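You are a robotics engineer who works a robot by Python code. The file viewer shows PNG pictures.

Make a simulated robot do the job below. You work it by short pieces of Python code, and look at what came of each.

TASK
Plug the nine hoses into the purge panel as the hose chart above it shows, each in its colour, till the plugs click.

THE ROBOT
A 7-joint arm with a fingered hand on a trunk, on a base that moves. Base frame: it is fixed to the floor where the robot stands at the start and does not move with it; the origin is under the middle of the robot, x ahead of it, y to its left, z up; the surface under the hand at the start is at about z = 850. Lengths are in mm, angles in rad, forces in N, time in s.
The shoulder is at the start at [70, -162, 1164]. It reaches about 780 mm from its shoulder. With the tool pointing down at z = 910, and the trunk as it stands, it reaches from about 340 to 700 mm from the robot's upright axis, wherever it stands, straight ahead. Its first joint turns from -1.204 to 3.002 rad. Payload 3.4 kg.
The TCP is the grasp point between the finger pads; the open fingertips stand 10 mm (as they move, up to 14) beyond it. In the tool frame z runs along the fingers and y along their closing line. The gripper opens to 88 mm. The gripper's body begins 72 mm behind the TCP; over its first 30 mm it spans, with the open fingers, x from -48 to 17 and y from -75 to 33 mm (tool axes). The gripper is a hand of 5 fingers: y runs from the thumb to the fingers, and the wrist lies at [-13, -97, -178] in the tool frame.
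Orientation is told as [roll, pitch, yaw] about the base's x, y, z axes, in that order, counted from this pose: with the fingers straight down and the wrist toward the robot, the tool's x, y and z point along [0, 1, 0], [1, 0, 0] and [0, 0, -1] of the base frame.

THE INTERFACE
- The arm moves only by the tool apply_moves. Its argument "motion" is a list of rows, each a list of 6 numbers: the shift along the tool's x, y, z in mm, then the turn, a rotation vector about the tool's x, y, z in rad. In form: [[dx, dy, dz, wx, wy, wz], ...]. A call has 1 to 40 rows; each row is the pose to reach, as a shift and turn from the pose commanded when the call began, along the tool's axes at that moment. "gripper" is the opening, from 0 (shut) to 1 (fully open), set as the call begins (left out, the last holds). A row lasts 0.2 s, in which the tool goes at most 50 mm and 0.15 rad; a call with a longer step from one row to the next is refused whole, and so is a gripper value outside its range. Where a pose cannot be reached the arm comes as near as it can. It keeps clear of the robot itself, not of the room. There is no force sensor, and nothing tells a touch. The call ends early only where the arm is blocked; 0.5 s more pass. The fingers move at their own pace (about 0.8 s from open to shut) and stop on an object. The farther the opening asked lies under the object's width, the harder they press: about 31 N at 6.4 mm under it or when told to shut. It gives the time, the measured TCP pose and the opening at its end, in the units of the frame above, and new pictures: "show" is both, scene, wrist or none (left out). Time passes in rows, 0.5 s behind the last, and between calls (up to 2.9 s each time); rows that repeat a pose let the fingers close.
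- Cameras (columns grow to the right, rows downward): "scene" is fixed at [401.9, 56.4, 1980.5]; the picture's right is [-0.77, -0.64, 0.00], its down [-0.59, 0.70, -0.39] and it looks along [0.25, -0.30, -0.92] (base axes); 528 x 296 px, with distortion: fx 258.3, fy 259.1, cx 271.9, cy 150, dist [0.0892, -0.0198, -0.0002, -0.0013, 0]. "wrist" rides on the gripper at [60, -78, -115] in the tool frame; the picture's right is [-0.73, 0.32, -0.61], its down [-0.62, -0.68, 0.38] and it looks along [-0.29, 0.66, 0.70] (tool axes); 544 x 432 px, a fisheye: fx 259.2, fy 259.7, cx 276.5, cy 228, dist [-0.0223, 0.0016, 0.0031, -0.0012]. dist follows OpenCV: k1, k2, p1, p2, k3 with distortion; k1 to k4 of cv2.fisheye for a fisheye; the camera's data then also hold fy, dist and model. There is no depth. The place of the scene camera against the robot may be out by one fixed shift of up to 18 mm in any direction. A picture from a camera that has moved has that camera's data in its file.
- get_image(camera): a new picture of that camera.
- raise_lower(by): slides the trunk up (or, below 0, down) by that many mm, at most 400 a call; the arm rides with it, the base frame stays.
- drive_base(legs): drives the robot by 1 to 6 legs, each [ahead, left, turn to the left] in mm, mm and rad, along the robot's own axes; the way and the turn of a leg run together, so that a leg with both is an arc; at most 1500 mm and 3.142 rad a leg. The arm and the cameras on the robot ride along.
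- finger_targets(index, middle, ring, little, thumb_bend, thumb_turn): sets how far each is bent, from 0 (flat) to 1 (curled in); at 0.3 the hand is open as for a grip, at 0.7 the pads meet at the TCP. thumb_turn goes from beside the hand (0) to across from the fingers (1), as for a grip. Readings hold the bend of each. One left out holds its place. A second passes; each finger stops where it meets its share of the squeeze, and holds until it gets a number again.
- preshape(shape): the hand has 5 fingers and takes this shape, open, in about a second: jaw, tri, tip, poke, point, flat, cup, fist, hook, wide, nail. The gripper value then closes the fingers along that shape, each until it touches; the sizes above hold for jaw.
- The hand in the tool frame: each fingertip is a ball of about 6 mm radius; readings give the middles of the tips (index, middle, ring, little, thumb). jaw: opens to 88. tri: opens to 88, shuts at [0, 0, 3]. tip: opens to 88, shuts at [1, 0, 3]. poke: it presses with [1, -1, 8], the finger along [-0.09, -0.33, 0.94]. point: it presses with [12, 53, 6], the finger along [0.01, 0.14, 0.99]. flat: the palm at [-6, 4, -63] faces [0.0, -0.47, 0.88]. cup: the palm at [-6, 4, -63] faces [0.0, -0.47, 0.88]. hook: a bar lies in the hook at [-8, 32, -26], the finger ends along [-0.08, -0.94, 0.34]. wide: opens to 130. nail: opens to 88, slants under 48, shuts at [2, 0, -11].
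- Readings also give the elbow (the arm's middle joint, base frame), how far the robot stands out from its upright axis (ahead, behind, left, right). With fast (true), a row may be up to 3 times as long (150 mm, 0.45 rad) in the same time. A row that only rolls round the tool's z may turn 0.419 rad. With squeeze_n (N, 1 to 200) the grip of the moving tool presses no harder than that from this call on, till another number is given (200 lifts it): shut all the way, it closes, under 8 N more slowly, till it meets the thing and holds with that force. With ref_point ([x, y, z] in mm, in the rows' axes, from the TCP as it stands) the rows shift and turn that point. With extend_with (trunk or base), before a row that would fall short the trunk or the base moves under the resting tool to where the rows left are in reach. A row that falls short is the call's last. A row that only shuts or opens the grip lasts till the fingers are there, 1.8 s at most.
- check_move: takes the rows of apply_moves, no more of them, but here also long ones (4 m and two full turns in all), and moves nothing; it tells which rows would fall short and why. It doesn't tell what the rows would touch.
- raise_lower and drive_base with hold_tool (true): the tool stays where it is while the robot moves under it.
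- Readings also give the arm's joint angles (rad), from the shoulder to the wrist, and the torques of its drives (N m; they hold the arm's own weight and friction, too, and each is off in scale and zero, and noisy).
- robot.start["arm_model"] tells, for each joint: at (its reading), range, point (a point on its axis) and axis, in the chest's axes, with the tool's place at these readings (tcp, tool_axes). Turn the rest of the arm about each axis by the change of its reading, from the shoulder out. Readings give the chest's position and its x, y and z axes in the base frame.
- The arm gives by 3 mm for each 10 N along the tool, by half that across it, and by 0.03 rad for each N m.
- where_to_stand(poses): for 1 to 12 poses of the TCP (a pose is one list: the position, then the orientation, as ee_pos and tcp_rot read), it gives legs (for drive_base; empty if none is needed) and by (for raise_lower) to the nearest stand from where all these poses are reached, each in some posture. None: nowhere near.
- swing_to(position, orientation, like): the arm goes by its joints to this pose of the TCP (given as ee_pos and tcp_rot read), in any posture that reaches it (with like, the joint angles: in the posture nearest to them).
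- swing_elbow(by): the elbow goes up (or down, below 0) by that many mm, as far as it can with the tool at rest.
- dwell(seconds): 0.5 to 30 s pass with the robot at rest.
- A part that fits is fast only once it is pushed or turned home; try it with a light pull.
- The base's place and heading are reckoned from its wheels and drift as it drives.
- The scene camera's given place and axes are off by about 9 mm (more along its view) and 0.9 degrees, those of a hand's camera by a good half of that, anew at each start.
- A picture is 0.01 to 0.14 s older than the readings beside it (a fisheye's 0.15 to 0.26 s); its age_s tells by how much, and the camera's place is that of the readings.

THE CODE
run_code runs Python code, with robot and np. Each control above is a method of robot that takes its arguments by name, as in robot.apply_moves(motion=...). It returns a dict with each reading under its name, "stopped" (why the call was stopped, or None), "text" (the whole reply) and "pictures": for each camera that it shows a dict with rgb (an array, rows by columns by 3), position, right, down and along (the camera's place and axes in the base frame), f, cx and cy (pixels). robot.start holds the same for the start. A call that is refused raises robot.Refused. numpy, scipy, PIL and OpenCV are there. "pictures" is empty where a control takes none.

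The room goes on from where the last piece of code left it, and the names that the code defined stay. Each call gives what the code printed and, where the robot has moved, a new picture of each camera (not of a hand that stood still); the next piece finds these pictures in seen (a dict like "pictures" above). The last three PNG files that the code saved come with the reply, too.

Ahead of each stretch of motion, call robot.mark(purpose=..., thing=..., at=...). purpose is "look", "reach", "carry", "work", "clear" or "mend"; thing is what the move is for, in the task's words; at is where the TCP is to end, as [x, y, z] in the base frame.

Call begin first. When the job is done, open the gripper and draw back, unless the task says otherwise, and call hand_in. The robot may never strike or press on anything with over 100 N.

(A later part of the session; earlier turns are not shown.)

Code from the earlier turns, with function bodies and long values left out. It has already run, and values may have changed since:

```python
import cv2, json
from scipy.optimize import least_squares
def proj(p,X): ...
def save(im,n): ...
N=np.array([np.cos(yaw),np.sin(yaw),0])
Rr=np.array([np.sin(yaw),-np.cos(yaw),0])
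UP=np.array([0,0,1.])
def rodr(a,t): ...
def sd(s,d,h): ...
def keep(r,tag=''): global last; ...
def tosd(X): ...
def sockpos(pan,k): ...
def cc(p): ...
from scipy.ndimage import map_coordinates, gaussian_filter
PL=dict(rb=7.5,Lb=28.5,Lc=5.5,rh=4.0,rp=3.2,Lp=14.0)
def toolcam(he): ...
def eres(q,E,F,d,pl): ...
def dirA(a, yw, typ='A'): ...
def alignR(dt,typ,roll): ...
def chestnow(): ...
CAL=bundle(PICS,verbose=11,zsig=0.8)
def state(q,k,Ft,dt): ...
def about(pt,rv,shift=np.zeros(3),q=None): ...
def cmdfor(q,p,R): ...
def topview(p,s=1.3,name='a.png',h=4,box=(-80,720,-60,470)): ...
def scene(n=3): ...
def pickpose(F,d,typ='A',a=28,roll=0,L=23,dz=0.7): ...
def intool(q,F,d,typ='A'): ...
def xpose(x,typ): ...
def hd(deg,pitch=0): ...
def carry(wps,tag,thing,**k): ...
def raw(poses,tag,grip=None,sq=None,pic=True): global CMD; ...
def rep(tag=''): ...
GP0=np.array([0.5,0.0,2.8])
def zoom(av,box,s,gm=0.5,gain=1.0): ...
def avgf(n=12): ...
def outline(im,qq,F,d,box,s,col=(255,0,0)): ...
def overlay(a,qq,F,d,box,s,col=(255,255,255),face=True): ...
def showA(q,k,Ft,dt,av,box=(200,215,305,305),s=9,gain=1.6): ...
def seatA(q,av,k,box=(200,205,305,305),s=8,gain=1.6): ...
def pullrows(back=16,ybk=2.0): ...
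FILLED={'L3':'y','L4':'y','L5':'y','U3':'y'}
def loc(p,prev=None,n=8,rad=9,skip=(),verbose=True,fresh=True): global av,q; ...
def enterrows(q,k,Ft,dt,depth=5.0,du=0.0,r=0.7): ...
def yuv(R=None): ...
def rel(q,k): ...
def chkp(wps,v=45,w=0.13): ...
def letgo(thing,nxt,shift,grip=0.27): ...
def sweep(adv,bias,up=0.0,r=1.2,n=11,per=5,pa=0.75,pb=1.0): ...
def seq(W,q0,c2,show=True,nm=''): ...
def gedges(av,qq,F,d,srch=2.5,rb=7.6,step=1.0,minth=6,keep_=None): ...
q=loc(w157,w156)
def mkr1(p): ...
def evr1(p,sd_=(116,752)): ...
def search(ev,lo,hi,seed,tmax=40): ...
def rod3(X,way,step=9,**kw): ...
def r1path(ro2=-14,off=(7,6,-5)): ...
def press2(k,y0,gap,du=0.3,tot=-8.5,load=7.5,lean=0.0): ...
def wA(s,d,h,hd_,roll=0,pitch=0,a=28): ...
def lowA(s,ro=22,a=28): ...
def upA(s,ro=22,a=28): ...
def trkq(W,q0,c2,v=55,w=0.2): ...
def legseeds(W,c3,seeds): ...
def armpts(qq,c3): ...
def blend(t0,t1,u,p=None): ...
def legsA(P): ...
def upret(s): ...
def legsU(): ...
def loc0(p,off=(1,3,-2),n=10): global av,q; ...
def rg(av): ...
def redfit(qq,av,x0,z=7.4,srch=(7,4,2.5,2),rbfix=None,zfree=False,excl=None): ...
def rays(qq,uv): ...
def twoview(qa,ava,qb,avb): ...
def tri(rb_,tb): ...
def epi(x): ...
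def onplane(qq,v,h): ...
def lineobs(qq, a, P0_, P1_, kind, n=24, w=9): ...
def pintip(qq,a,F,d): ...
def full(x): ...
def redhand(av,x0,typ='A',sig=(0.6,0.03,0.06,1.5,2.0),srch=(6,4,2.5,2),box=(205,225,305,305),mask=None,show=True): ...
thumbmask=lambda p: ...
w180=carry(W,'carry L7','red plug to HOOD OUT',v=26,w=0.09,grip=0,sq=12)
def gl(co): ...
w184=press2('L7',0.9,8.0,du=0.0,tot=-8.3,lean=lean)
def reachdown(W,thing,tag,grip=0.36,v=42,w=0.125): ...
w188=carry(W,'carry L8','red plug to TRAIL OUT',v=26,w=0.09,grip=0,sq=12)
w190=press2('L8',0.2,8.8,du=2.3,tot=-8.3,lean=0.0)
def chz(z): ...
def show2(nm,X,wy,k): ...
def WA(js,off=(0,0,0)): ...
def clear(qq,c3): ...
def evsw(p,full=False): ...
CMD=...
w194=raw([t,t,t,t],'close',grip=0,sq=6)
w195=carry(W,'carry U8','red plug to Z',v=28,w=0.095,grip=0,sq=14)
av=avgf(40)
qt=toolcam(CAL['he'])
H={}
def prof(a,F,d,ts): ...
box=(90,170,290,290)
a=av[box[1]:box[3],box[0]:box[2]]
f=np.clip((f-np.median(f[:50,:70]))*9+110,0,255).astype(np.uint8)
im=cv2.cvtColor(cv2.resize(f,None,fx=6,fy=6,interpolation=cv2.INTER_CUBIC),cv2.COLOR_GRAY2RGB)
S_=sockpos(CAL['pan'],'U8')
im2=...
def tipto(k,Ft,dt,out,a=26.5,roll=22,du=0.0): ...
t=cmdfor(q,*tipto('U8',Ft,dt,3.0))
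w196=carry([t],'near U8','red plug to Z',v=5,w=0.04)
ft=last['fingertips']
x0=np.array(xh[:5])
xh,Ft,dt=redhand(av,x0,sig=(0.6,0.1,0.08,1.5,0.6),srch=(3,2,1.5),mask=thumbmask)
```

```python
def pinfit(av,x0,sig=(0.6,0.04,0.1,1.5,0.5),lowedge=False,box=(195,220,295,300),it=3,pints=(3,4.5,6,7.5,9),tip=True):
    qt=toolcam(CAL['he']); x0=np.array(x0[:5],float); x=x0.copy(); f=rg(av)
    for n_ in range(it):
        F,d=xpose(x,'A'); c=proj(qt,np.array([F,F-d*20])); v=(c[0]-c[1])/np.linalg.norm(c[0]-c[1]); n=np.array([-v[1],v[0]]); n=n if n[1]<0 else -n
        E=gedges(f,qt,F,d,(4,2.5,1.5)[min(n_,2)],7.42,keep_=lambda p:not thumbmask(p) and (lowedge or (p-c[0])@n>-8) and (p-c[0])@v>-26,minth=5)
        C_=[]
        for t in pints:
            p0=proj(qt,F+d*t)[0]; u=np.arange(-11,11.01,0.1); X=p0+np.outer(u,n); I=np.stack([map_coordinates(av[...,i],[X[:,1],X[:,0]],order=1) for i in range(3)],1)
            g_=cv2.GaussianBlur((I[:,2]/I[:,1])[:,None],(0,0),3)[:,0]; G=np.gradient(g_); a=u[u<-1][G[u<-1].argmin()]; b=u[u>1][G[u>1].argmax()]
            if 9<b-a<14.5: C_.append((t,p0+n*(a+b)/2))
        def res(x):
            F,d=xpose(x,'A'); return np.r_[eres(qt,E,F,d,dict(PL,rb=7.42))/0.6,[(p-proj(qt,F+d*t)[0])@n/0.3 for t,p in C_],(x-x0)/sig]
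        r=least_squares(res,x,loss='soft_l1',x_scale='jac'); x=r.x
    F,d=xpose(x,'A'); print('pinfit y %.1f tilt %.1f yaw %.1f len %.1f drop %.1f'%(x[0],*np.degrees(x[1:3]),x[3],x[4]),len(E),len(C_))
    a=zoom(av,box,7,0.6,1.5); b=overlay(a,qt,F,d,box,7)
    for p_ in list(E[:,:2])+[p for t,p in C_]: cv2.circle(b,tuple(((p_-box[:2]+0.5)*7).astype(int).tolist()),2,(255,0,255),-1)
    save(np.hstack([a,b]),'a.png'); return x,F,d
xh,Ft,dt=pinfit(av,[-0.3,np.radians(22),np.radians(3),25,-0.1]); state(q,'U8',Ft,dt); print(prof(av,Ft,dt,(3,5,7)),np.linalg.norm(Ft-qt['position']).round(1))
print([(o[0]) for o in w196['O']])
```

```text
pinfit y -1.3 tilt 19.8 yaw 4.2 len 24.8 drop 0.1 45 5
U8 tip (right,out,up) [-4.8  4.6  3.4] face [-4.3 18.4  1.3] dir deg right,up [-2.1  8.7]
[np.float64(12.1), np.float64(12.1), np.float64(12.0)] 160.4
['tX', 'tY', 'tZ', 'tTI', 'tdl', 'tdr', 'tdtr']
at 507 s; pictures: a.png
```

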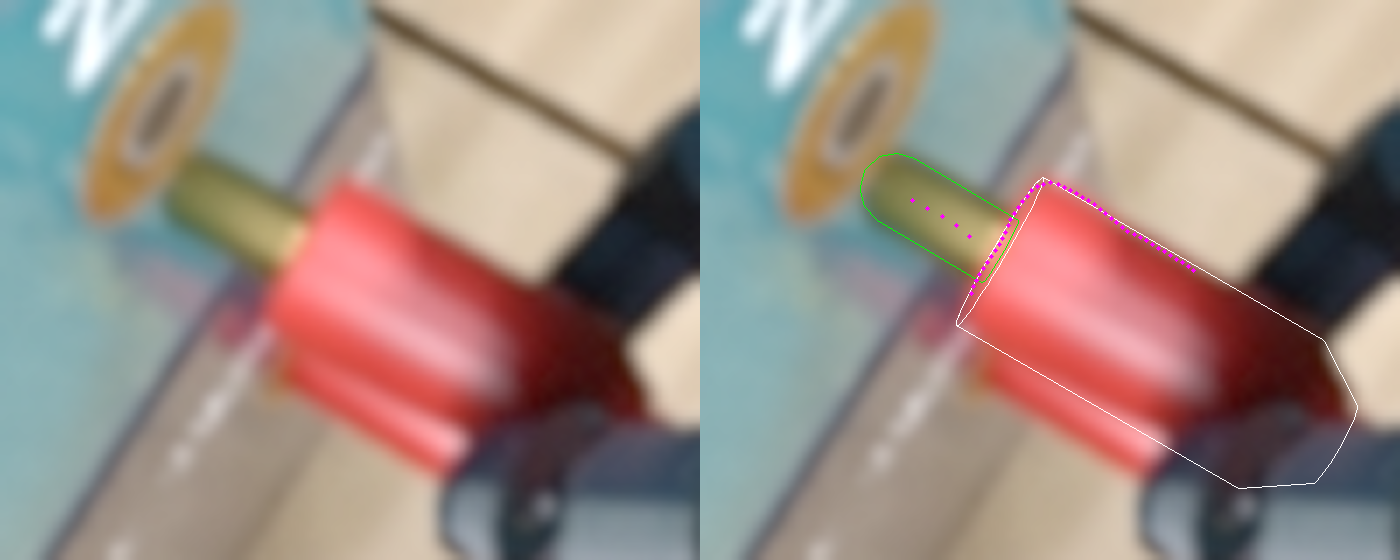

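```python
rs=enterrows(q,'U8',Ft,dt,depth=5.2,du=1.0); dlt=rs[0][0]-CMD[0]; rs=[(CMD[0]+(dlt-N*(dlt@N))*0.7,CMD[1])]+rs
robot.mark(purpose='work',thing='red plug into Z',at=[float(a) for a in rs[-1][0]+N*12])
w197=raw(rs+[rs[-1]],'enter U8'); loc(w197,w196,rad=6); rep(); rel(q,'U8'); print('cam',tosd(q['position']).round(1))
xh,Ft,dt=pinfit(av,xh,pints=(2,3.5,5,6.5)); state(q,'U8',Ft,dt); showA(q,'U8',Ft,dt,av,box=(195,215,295,300),s=7)
```

```text
settling [1.6, 1.55, 0.32, 0.43, 0.01, 0.01]
enter U8 rows 7 stopped None err s,d,h [0.6 0.9 0. ] [ 0.7  0.9 -0.5] gap 8.4 t 508.6
loc 4 tX tY tZ tdr med 0.12 sg [0.17 0.3  0.52] err [6.6 2.4 0.3]
     idx [1.9, 10.6, 4.0] thumb [0.4, -11.5, 2.1] F push,right,up [9.6 0.3 1.1]
(y,out,u) index [15.3 29.1 -5.5] thumb [-6.1 35.  -4.1] mid [ 4.6 32.1 -4.8] centre [ 5.1 32.7 -4.8]
cam [497.6  44.6 316.6]
pinfit y 0.2 tilt 18.4 yaw -0.6 len 22.4 drop -0.4 45 4
U8 tip (right,out,up) [-0.8 -2.7  1.1] face [ 0.8 10.9 -1.7] dir deg right,up [-6.4 11.4]
at 509 s; pictures: scene, wrist, a.png
```

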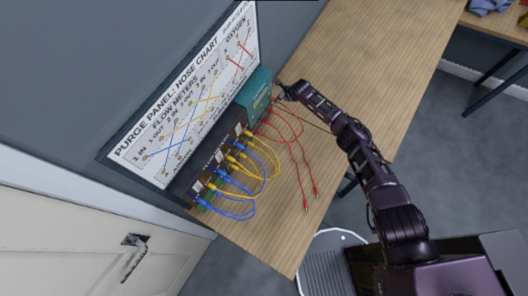

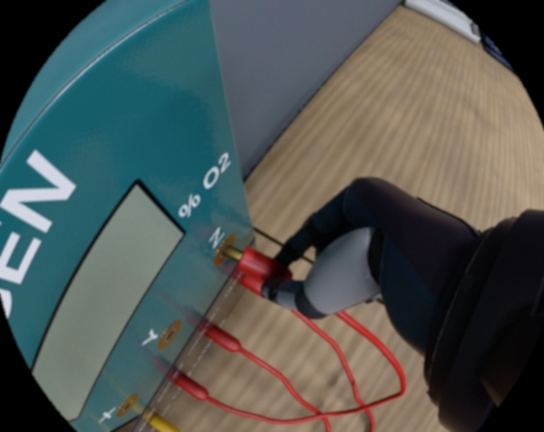

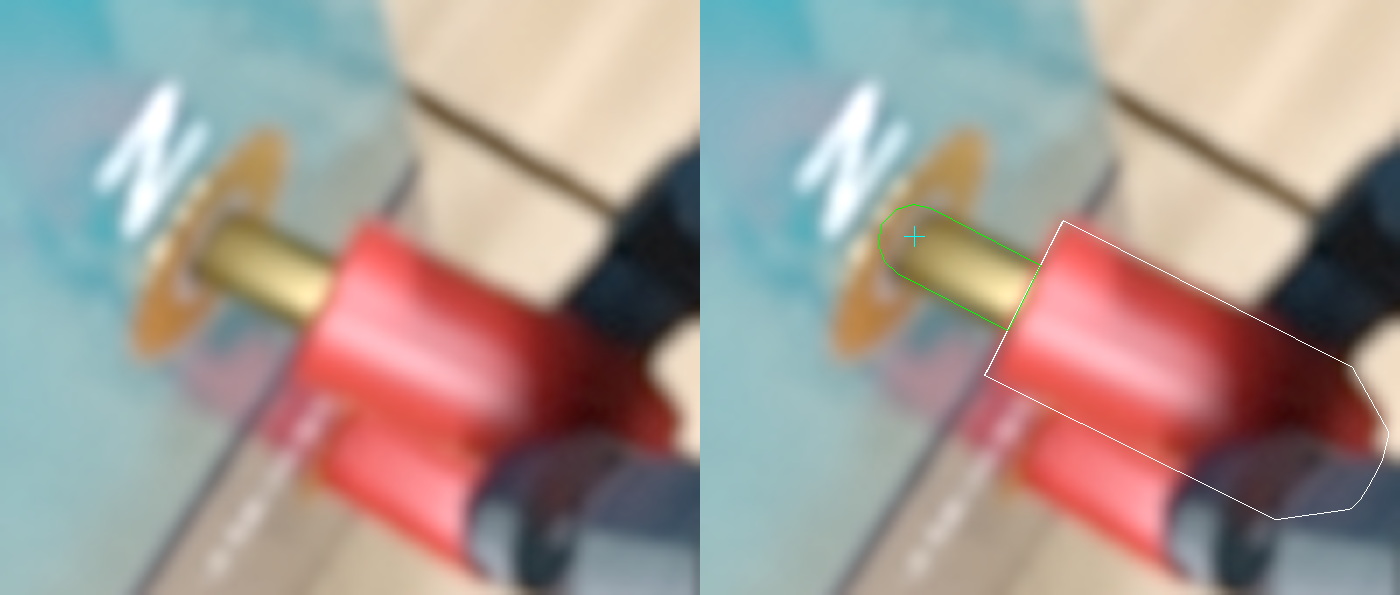

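```python
def square2(k,dy,du,adv,yawto=None,lean=0.0,prev=None,n=5):
    yv,uv=yuv(); Pn=q['tp']+q['tR']@GP0; y_=q['tR'][:,1]; cur_=np.degrees(np.arcsin(y_@N)); ax=np.cross(N,yv)   # +rotation about ax moves y away from N
    rv=ax*np.radians(0 if yawto is None else cur_-yawto); a2=np.cross(CMD[1][:,2],N); rv=rv+yv*np.sign(a2@yv)*np.radians(lean)
    us=[(0.2,0.1),(0.45,0.35),(0.7,0.65),(0.9,0.9),(1,1),(1,1)]
    rs=[about(Pn,rv*ur,(uv*du+yv*dy)*u+N*adv*u**1.3,q) for u,ur in us]
    print('yaw now',round(cur_,1),'->',round(np.degrees(np.arcsin((rs[-1][1]@CMD[1].T@y_)@N)),1))
    w=raw(rs,'square '+k); loc(w,prev,rad=7); rep(); rel(q,k); return w
w198=square2('U8',-4.6,4.6,1.2,yawto=3.0,prev=w197); print('cam',tosd(q['position']).round(1))
xh,Ft,dt=pinfit(av,[0,np.radians(25),np.radians(2),22.4,-0.2],sig=(0.6,0.05,0.1,1.5,0.5),pints=(2,3.5,5)); state(q,'U8',Ft,dt); showA(q,'U8',Ft,dt,av,box=(195,215,295,300),s=7)
```

```text
yaw now 9.9 -> 3.0
square U8 rows 6 stopped None err s,d,h [-0.  -0.9  0.1] [1.1 1.1 0.4] gap 7.9 t 511.1
loc 4 tY tZ tdr! tdtr med 0.35 sg [0.38 0.33 0.89] err [5.8 1.1 0.7]
     idx [0.5, 8.9, 2.9] thumb [1.3, -9.4, 2.3] F push,right,up [ 4.8 -0.4  0.3]
(y,out,u) index [ 8.5 29.6 -0.2] thumb [-9.8 30.1  0.8] mid [-0.6 29.9  0.3] centre [-0.3 30.1 -0.1]
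cam [491.9  32.1 323.1]
pinfit y 0.2 tilt 23.6 yaw 0.4 len 20.6 drop -0.3 41 3
U8 tip (right,out,up) [-0.6 -4.4  2.3] face [-0.4  9.5  1.5] dir deg right,up [-1.   3.5]
at 512 s; pictures: scene, wrist, a.png
```

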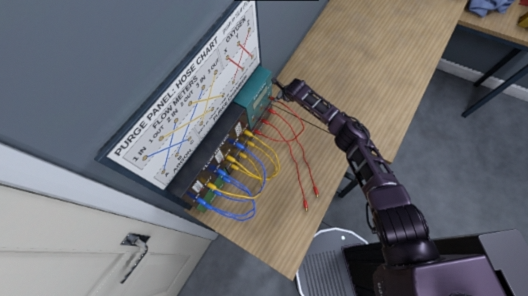

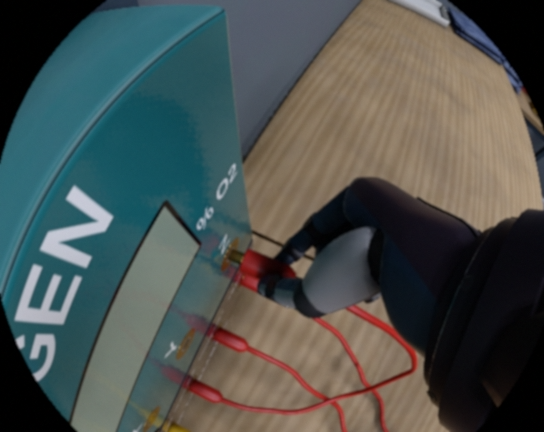

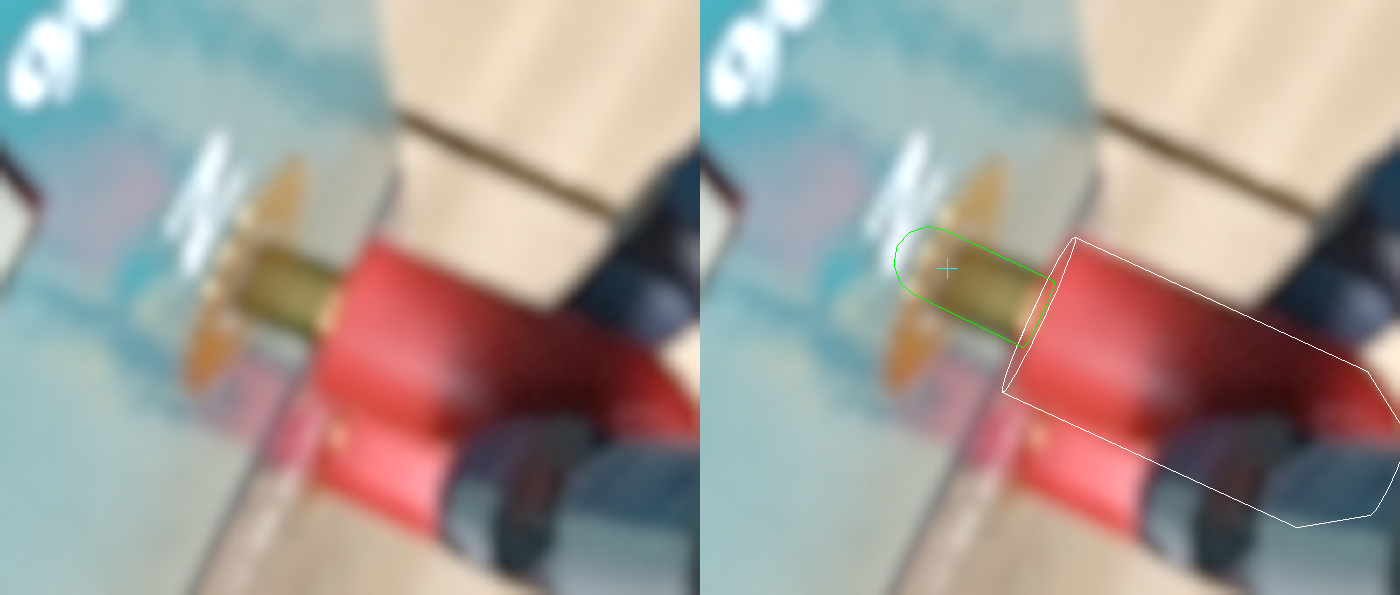

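```python
w199=press2('U8',-0.3,8.9,du=0.0,tot=-8.3,lean=2.0)
if w199 is not None:
    loc(w199,w198,rad=8); rel(q,'U8'); seatA(q,av,'U8')
```

```text
firm rows 4 stopped None err s,d,h [ 1.2  2.5 -0.3] None gap 7.4 t 513.1
     idx [3.3, 9.1, 4.2] thumb [2.6, -9.2, 2.0] F push,right,up [10.1 -0.4  1.1]
squeeze rows 3 stopped None err s,d,h [0.1 1.6 0.2] None gap 6.7 t 514.1
     idx [0.4, 10.2, 2.5] thumb [1.4, -6.9, 0.7] F push,right,up [11.6 -1.5  1.9]
push U8 rows 11 stopped None err s,d,h [ 2.5  7.8 -1.4] [ 3.4  8.1 -0.4] gap 7.1 t 516.7
     idx [-0.6, 13.0, 3.2] thumb [-1.3, -4.3, 0.0] F push,right,up [20.6  2.2  0.6]
loc 4 tY tZ! tdr! tdtr med 0.64 sg [0.47 0.32 1.28] err [ 9.   9.3 -1.3]
(y,out,u) index [ 8.4 22.2 -1.8] thumb [-8.8 25.   0.8] mid [-0.2 23.6 -0.5] centre [-4.6 21.9 -0.8]
at 517 s; pictures: scene, wrist, a.png
```

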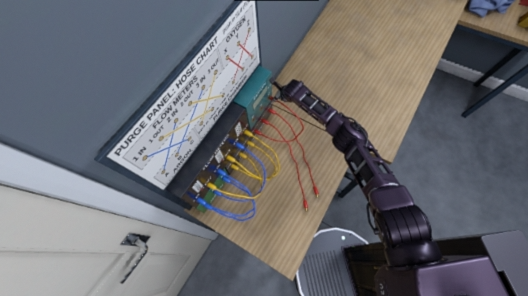

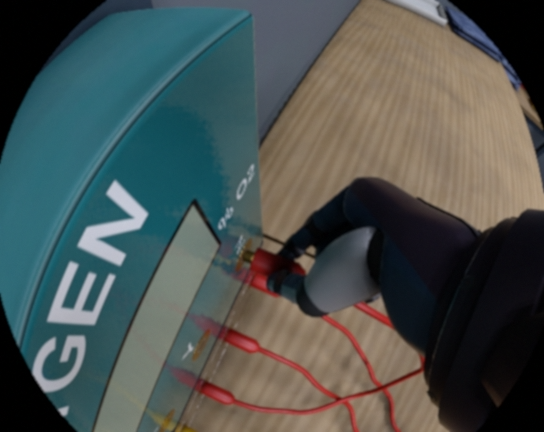

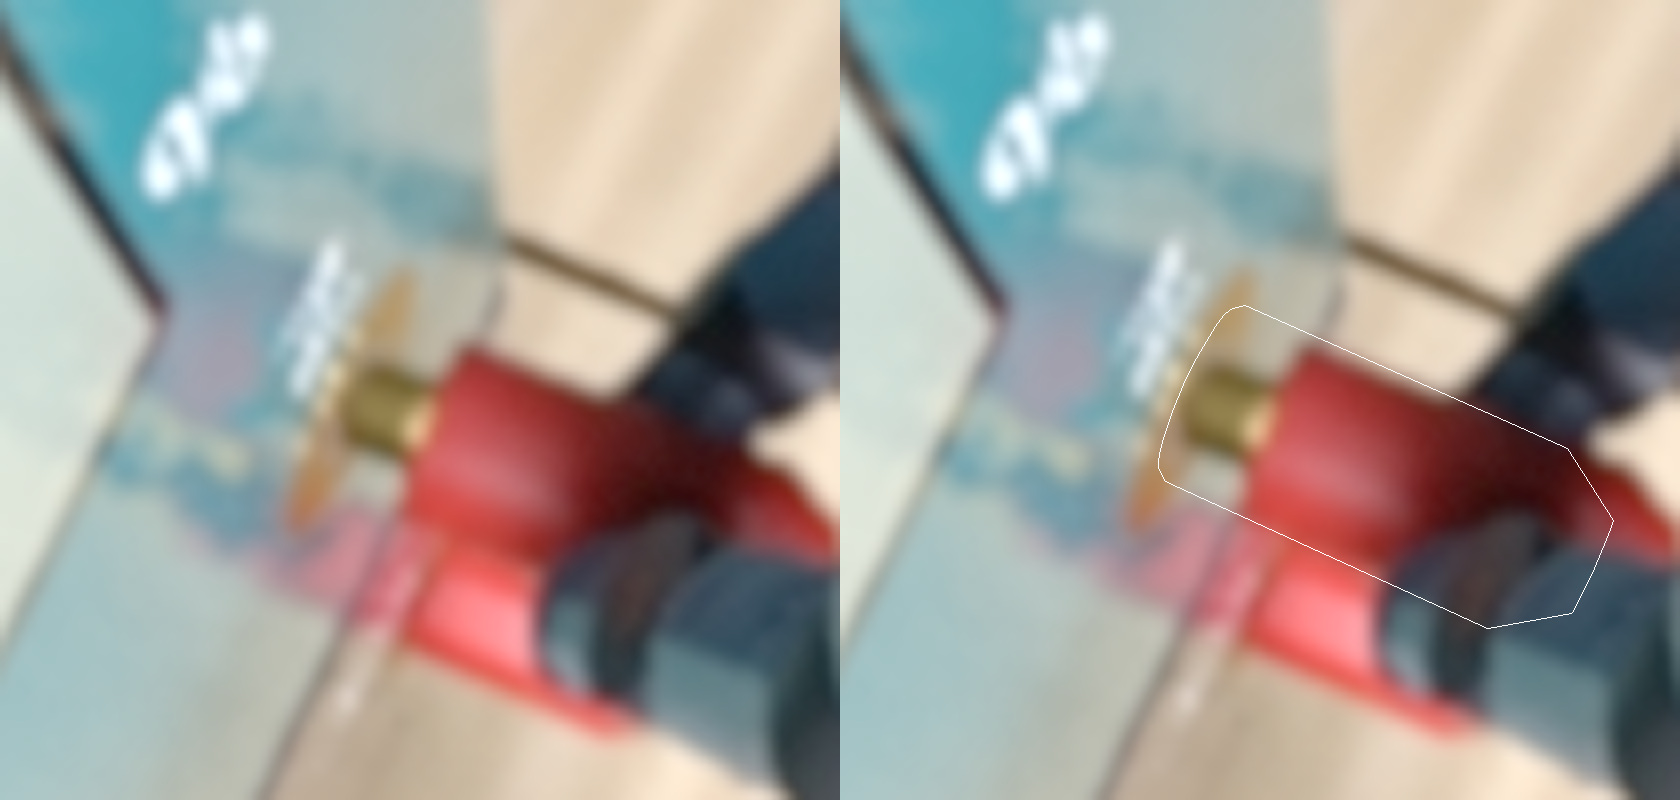

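```python
av=avgf(24); S_=sockpos(CAL['pan'],'U8'); box=(215,225,315,300); s=8
# compare with the seated plugs of the same grip
def sockfit(qq,av,k,x0,sig=(3,0.12,0.03,0.5,0.4)):
    S_=sockpos(CAL['pan'],k); f=rg(av); x0=np.array(x0,float); x=x0.copy()
    def model(x):
        d=N+Rr*x[1]+UP*x[2]; d=d/np.linalg.norm(d); return S_+Rr*x[3]+UP*x[4]-d*x[0],d,dict(PL,rb=7.42)
    for sr in (4,2.5,1.5):
        F,d,pl=model(x); c=proj(qq,np.array([F,F-d*20])); v=(c[0]-c[1])/np.linalg.norm(c[0]-c[1]); n=np.array([-v[1],v[0]]); n=n if n[1]<0 else -n
        E=gedges(av,qq,F,d,sr,7.42,keep_=lambda p:p[0]<274 and (p-c[0])@n>-6 and abs((p-c[0])@n)>6.5 or (p[0]>297 and p[0]<306 and (p-c[0])@n>0),minth=5)
        r=least_squares(lambda x:np.r_[eres(qq,E,*model(x))/0.5,(x-x0)/sig],x,loss='soft_l1',x_scale='jac'); x=r.x
    F,d,_=model(x); print(k,'gap %.1f deg right %.1f up %.1f lat'%(x[0],*np.degrees(x[1:3])),x[3:].round(1),len(E))
    b=overlay(zoom(av,box,s,0.6,1.6),qq,F,d,box,s)
    for p_ in E: cv2.circle(b,tuple(((p_[:2]-box[:2]+0.5)*s).astype(int).tolist()),2,(255,0,255),-1)
    return x,F,d,b
x,F,d,b=sockfit(q,av,'U8',[7,-0.05,0,0,0]); intool(q,F,d,'A')
save(np.hstack([zoom(av,box,s,0.6,1.6),b]),'a.png')
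save(np.hstack([zoom(w['rgb'].astype(float),box,5,0.6,1.6) for w in (w184,w190,w199)]),'b.png')
print([np.degrees(np.arcsin(cc(w)['tR'][:,1]@N)).round(1) for w in (w184,w190,w199)])
```

```text
U8 gap 6.3 deg right -2.4 up 1.9 lat [-0.4 -0.1] 43
in tool y 5.4 tilt 27.1 yaw -0.5 len 15.4 drop -0.3
[np.float64(3.2), np.float64(3.4), np.float64(2.5)]
at 517 s; pictures: a.png, b.png
```

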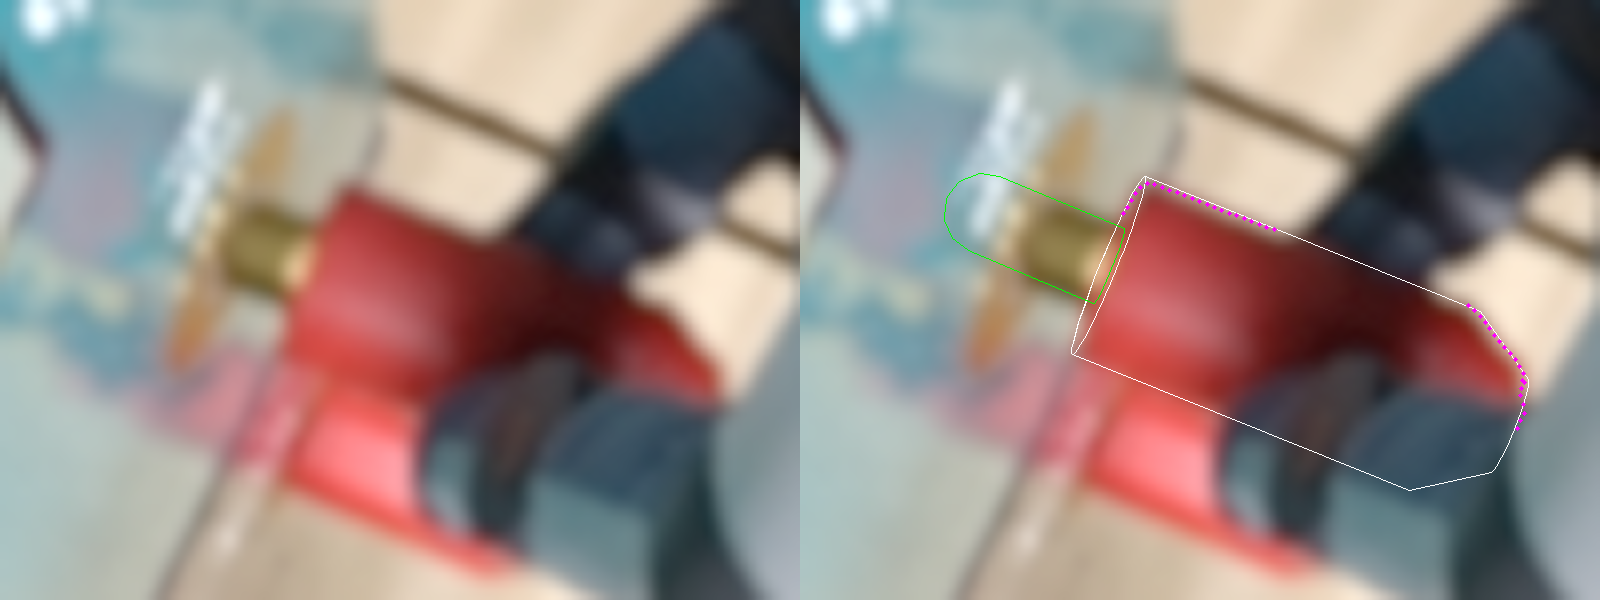

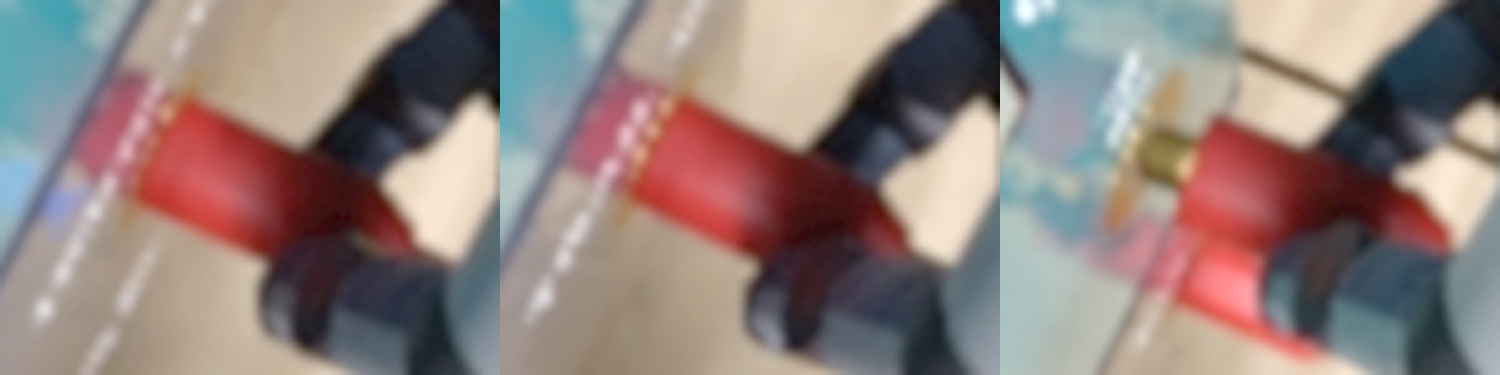

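```python
rs=sweep(5.5,-3.2,up=0.8,r=1.2,n=11,pa=1.8,pb=0.6)
w200=raw(rs,'push2 U8'); rep(); loc(w200,w199,rad=6); rel(q,'U8'); seatA(q,av,'U8')
```

```text
push2 U8 rows 11 stopped None err s,d,h [3.1 6.9 1.2] [ 4.   7.8 -1.3] gap 7.8 t 519.1
     idx [0.3, 12.7, 3.1] thumb [1.2, -4.8, 1.0] F push,right,up [24.3  1.1 -0.7]
loc 4 tY tZ tdr! tdtr med 0.15 sg [0.17 0.19 0.57] err [ 9.1  9.2 -2.3]
(y,out,u) index [ 5.4 16.  -1.5] thumb [-12.   16.8   1.1] mid [-3.3 16.4 -0.2] centre [-7.3 16.4 -0.9]
at 519 s; pictures: scene, wrist, a.png
```

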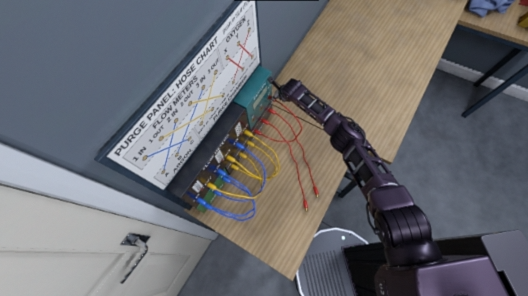

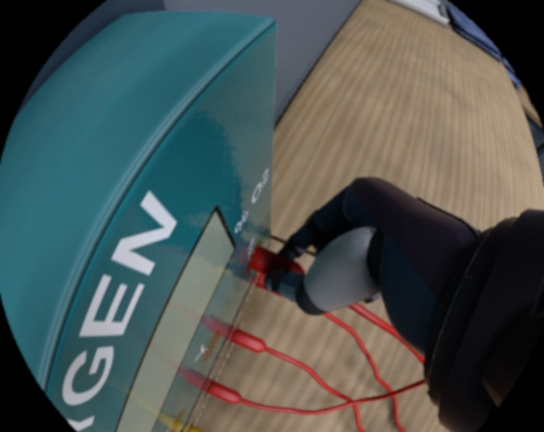

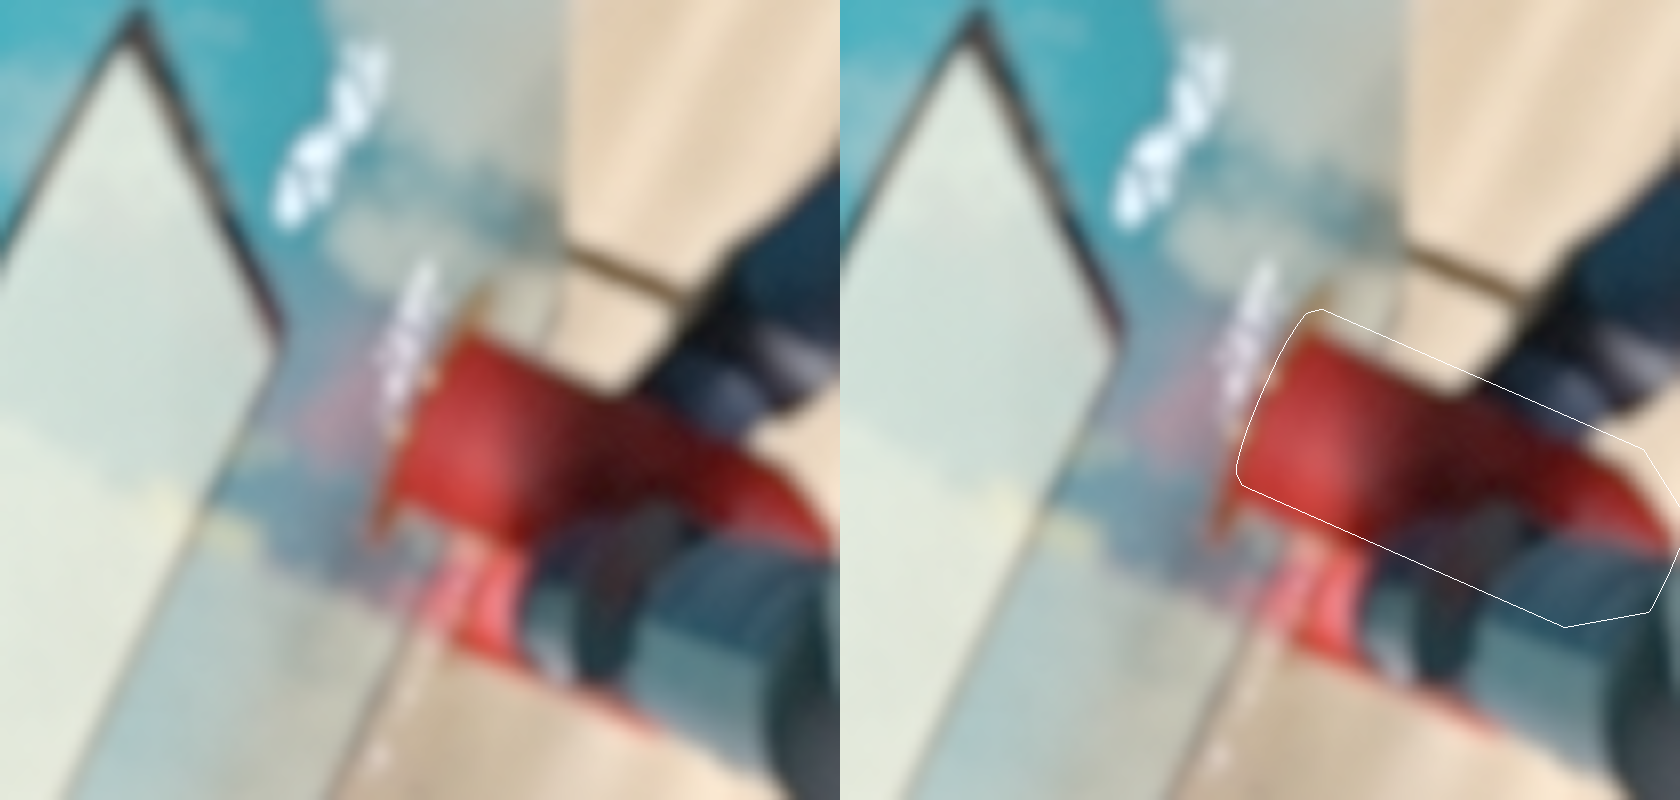

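```python
rs=pullrows(13,4.5); robot.mark(purpose='work',thing='light pull on red plug in Z',at=[float(a) for a in rs[-1][0]])
w201=raw(rs+[rs[-1]],'pull U8'); rep(); loc(w201,w200,rad=8); rel(q,'U8'); seatA(q,av,'U8'); sc_=scene(8); save(topview(sc_,1.6),'b.png')
```

```text
pull U8 rows 4 stopped None err s,d,h [-1.7 -2.6  0.3] [-0.7 -1.4 -0.8] gap 8.4 t 520.1
     idx [0.4, 11.1, 2.7] thumb [2.8, -5.3, 0.9] F push,right,up [ 2.4 -2.2  0.5]
loc 4 tY tZ tdr tdtr med 0.16 sg [0.15 0.19 0.52] err [ 5.1 -0.6 -0.3]
(y,out,u) index [ 3.8 19.1 -0.6] thumb [-12.6  18.7   2.3] mid [-4.4 18.9  0.8] centre [-7.3 19.5 -0.5]
at 520 s; pictures: scene, wrist, a.png, b.png
```

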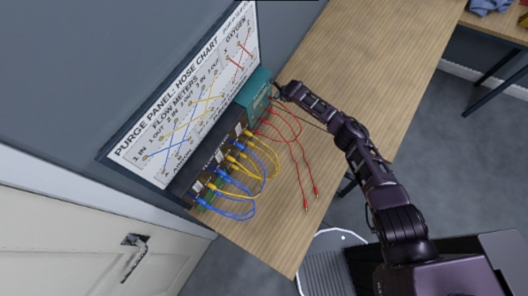

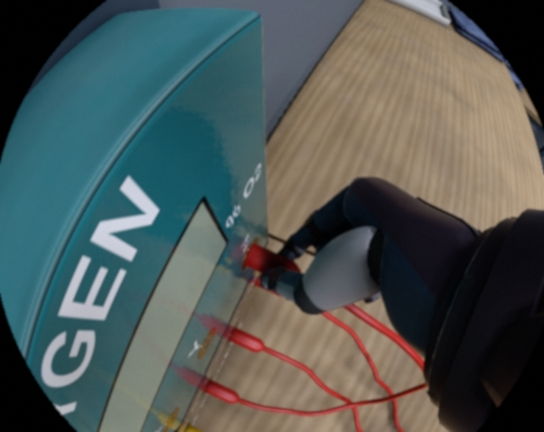

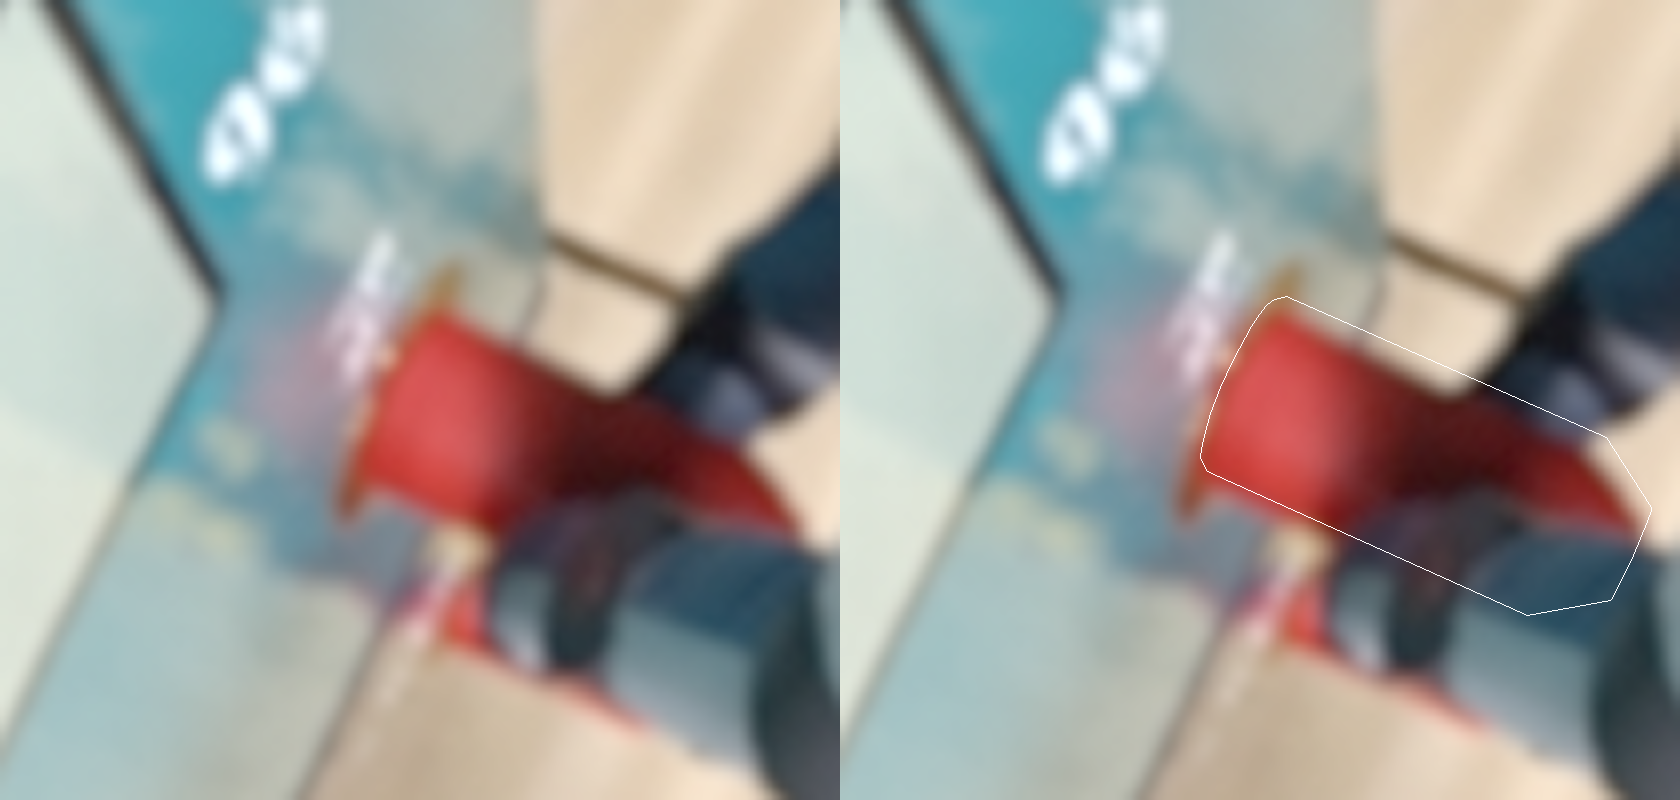

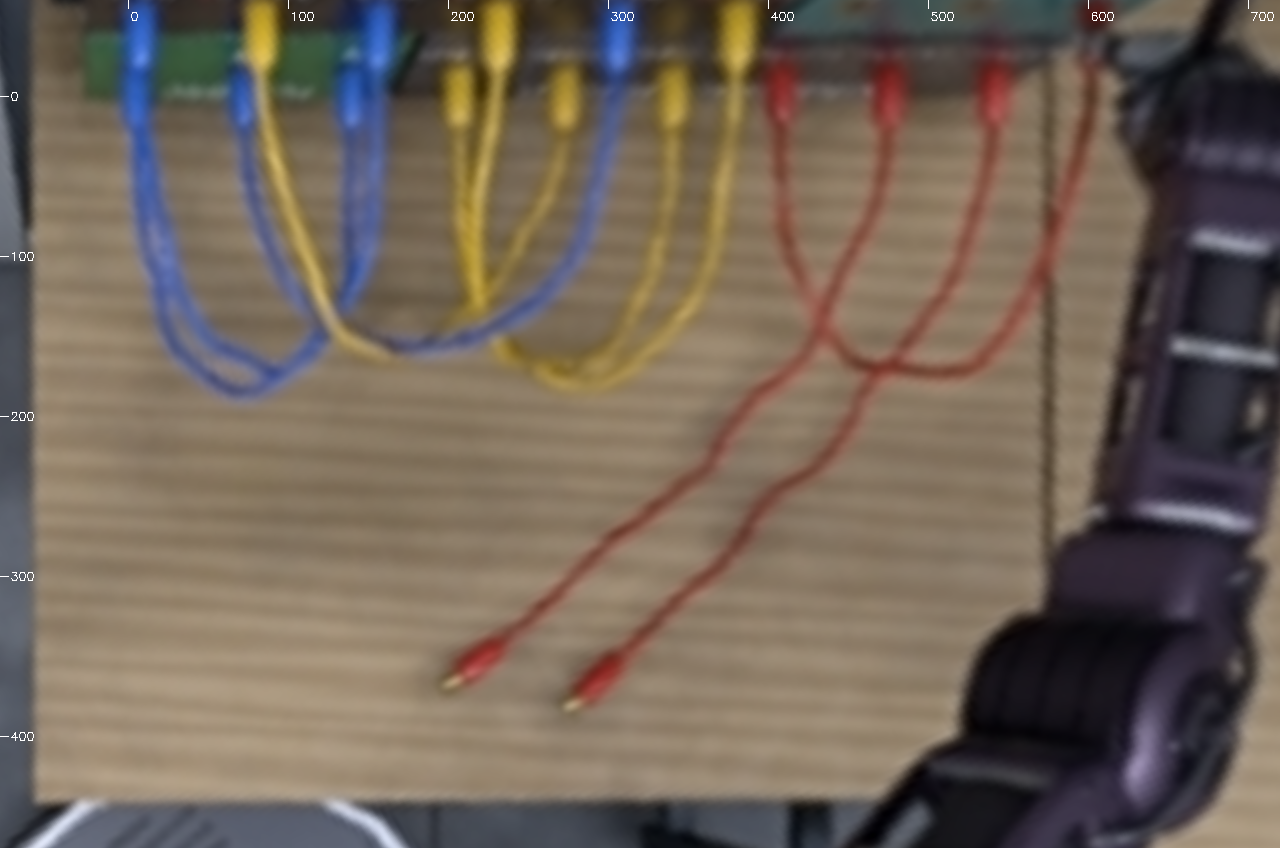

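```python
yv,uv=yuv(); t=(CMD[0]-N*2.2+yv*1.0,CMD[1]); w202=raw([t,t],'pull U8'); rep(); loc(w202,w201,rad=6); rel(q,'U8'); seatA(q,av,'U8')
yv,uv=yuv(); sh=N*4.5+yv*3.0; c0,R0=CMD[0]+sh,CMD[1]; ret=(c0+uv*28-N*18,R0); o1=(3,4,-1)
W=[ret]+WA([(470,190,215,45,14,0),(335,330,100,122,2,0),(300,357,42,135,0,0)],o1)
Q_=seq([(c0,R0)]+W,last['joint angles'],chestnow(),nm='re3'); r=chkp([(c0,R0)]+W); print(armpts(Q_[-1],chestnow())[[3,5]].round())
```

```text
pull U8 rows 2 stopped None err s,d,h [-1.1 -2.6  0.8] [-0.9 -3.1  0.5] gap 8.8 t 520.7
     idx [0.4, 11.1, 2.7] thumb [3.9, -5.3, 1.1] F push,right,up [-1.6 -3.3  2.3]
loc 4 tY tZ tdr! tdtr med 0.21 sg [0.18 0.2  0.57] err [ 4.6 -2.3 -0.3]
(y,out,u) index [ 4.3 19.6 -0.8] thumb [-12.1  18.1   2.5] mid [-3.9 18.8  0.8] centre [-6.8 20.  -0.7]
   re3 0.2 end [-0.85, 0.45, 0.78, 1.59, 1.73, -1.18, -0.93] step 0.21 |J6|min 1.02 worst joint 6 [413. 594. 298.]
19 every row is in reach
fingertips at the last pose, as now bent (base frame): [[459.0, -247.0, 892.0], [477.0, -274.0, 934.0], [488.0, -285.0, 933.0], [496.0, -292.0, 932.0], [447.0, -259.0, 895.0]]
[[413. 594. 298.]
 [434. 353. 196.]]
at 521 s; pictures: scene, wrist, a.png
```

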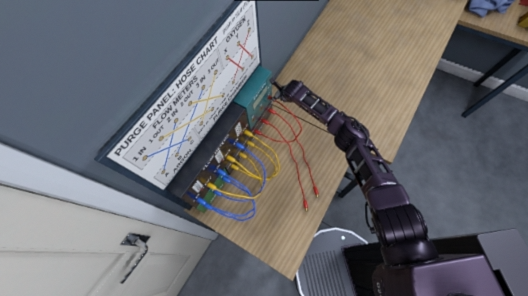

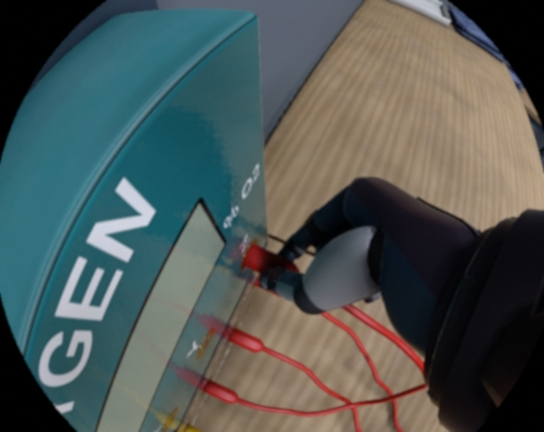

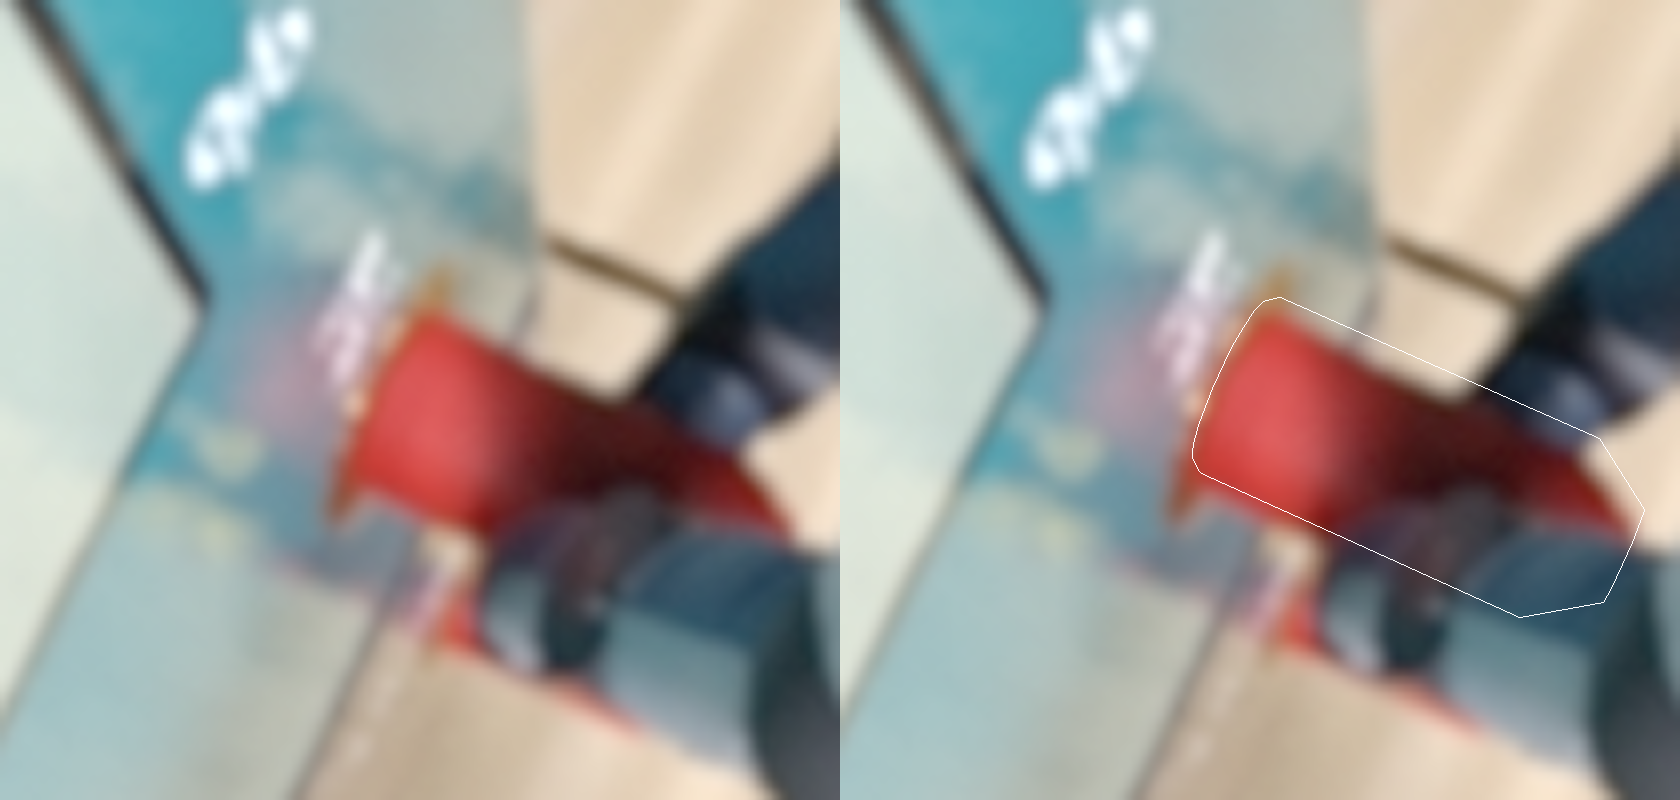

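```python
Fp=sd(282.7,375.2,7.4); dp_=hd(134.5); p,R=pickpose(Fp,dp_,'A',28,0,23.5,3.2); o1=(2.5,3,-1); p=p-(Rr*o1[0]-N*o1[1]+UP*o1[2])+R[:,1]*1.0
W=[ret]+WA([(470,190,215,45,14,0),(325,340,95,124,2,0)],o1)+[(p+UP*26,R),(p,R)]
letgo('red plug in Z',ret[0],sh)
w203=reachdown(W,'free plug of the TRAIL OUT red hose','reach r3L',grip=0.36); FREE=last; rep()
loc(w203,w194,rad=12); print('pinch',tosd(q['tp']+q['tR']@GP0).round(1))
x3,im=redfit(q,av,[282.7,375.2,134.5],srch=(9,5,2.5,2)); x0=intool(q,sd(*x3[:2],7.4),hd(x3[2]),'A'); save(im,'a.png')
```

```text
open rows 2 stopped None err s,d,h [ 1.3 -0.2  0.3] None gap 26.1 t 521.8
reach r3L rows 26 stopped None err s,d,h [ 1.1  1.8 -1. ] [ 0.2  2.7 -1. ] gap 32.8 t 527.8
[-0.766, 0.414, 0.75, 1.489, 1.677, -1.185, -0.995]
     idx [0.3, 22.3, 3.5] thumb [-0.4, -22.9, 2.0] F push,right,up [0. 0. 0.]
loc 13 t1IN t1OUT t2IN t2OUT tA tB tC tRI tHI tTI tON tm1l tm1r med 0.1 sg [1.32 1.36 1.62] err [ 1.8  6.6 -0.8]
pinch [298.  361.6  10.8]
redfit [281.31 376.93 131.24   7.42   7.4   28.47] 67 0.13
in tool y -0.5 tilt 28.2 yaw 2.5 len 22.7 drop 3.4
at 528 s; pictures: scene, wrist, a.png
```

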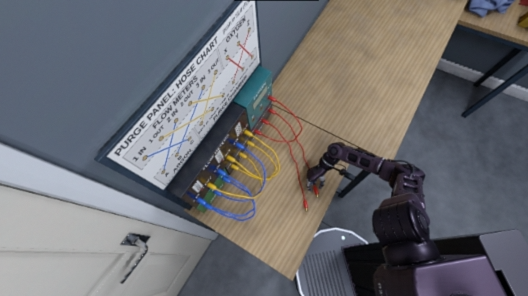

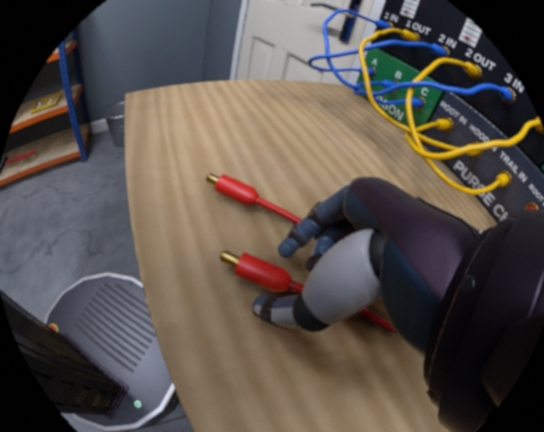

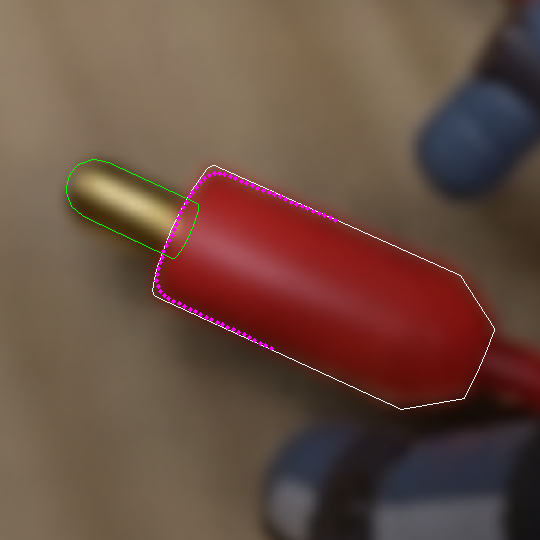

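```python
x2,_=redfit(q,av,[208,361.5,128],srch=(9,5,2.5,2)); err203=tosd(q['tp'])-tosd(CMD[0])
t=(CMD[0]-UP*3.9+CMD[1][:,1]*1.0-hd(131)*0.4,rodr(UP,np.radians(-2.5))@CMD[1]); m=((CMD[0]*0.25+t[0]*0.75),t[1])
w204=raw([m,t,t,t,t],'close',grip=0,sq=6); rep(); loc(w204,w203,rad=5); print('pinch',tosd(q['tp']+q['tR']@GP0).round(1))
ft=last['fingertips']; x0=intool(q,sd(*x3[:2],7.4),hd(x3[2]),'A'); x0[0]=(ft[0][1]+ft[4][1])/2
xh,Ft,dt=redhand(av,x0,mask=thumbmask)
```

```text
redfit [205.28 363.7  127.31   7.22   7.4   28.4 ] 98 0.07
close rows 5 stopped None err s,d,h [0.6 0.2 0.7] [0.2 2.2 1.1] gap 10.9 t 529.2
     idx [0.6, 8.9, 2.9] thumb [1.9, -14.5, 2.0] F push,right,up [0.6 0.7 2.6]
loc 14 t1IN t1OUT t2IN t2OUT tA tB tC tRI tHI tTI tRO tON tm1l tm1r med 0.1 sg [1.23 1.08 1.54] err [1.9 6.  0.4]
pinch [297.6 360.    8.1]
in tool y -2.0 tilt 28.3 yaw 0.5 len 23.5 drop 0.7
redhand y -2.4 tilt 31.2 yaw -0.4 len 23.6 drop -1.0 rb 7.39 89 0.14 [0.7 1.8 1.2 0.3 1.2]
at 529 s; pictures: scene, wrist, a.png
```

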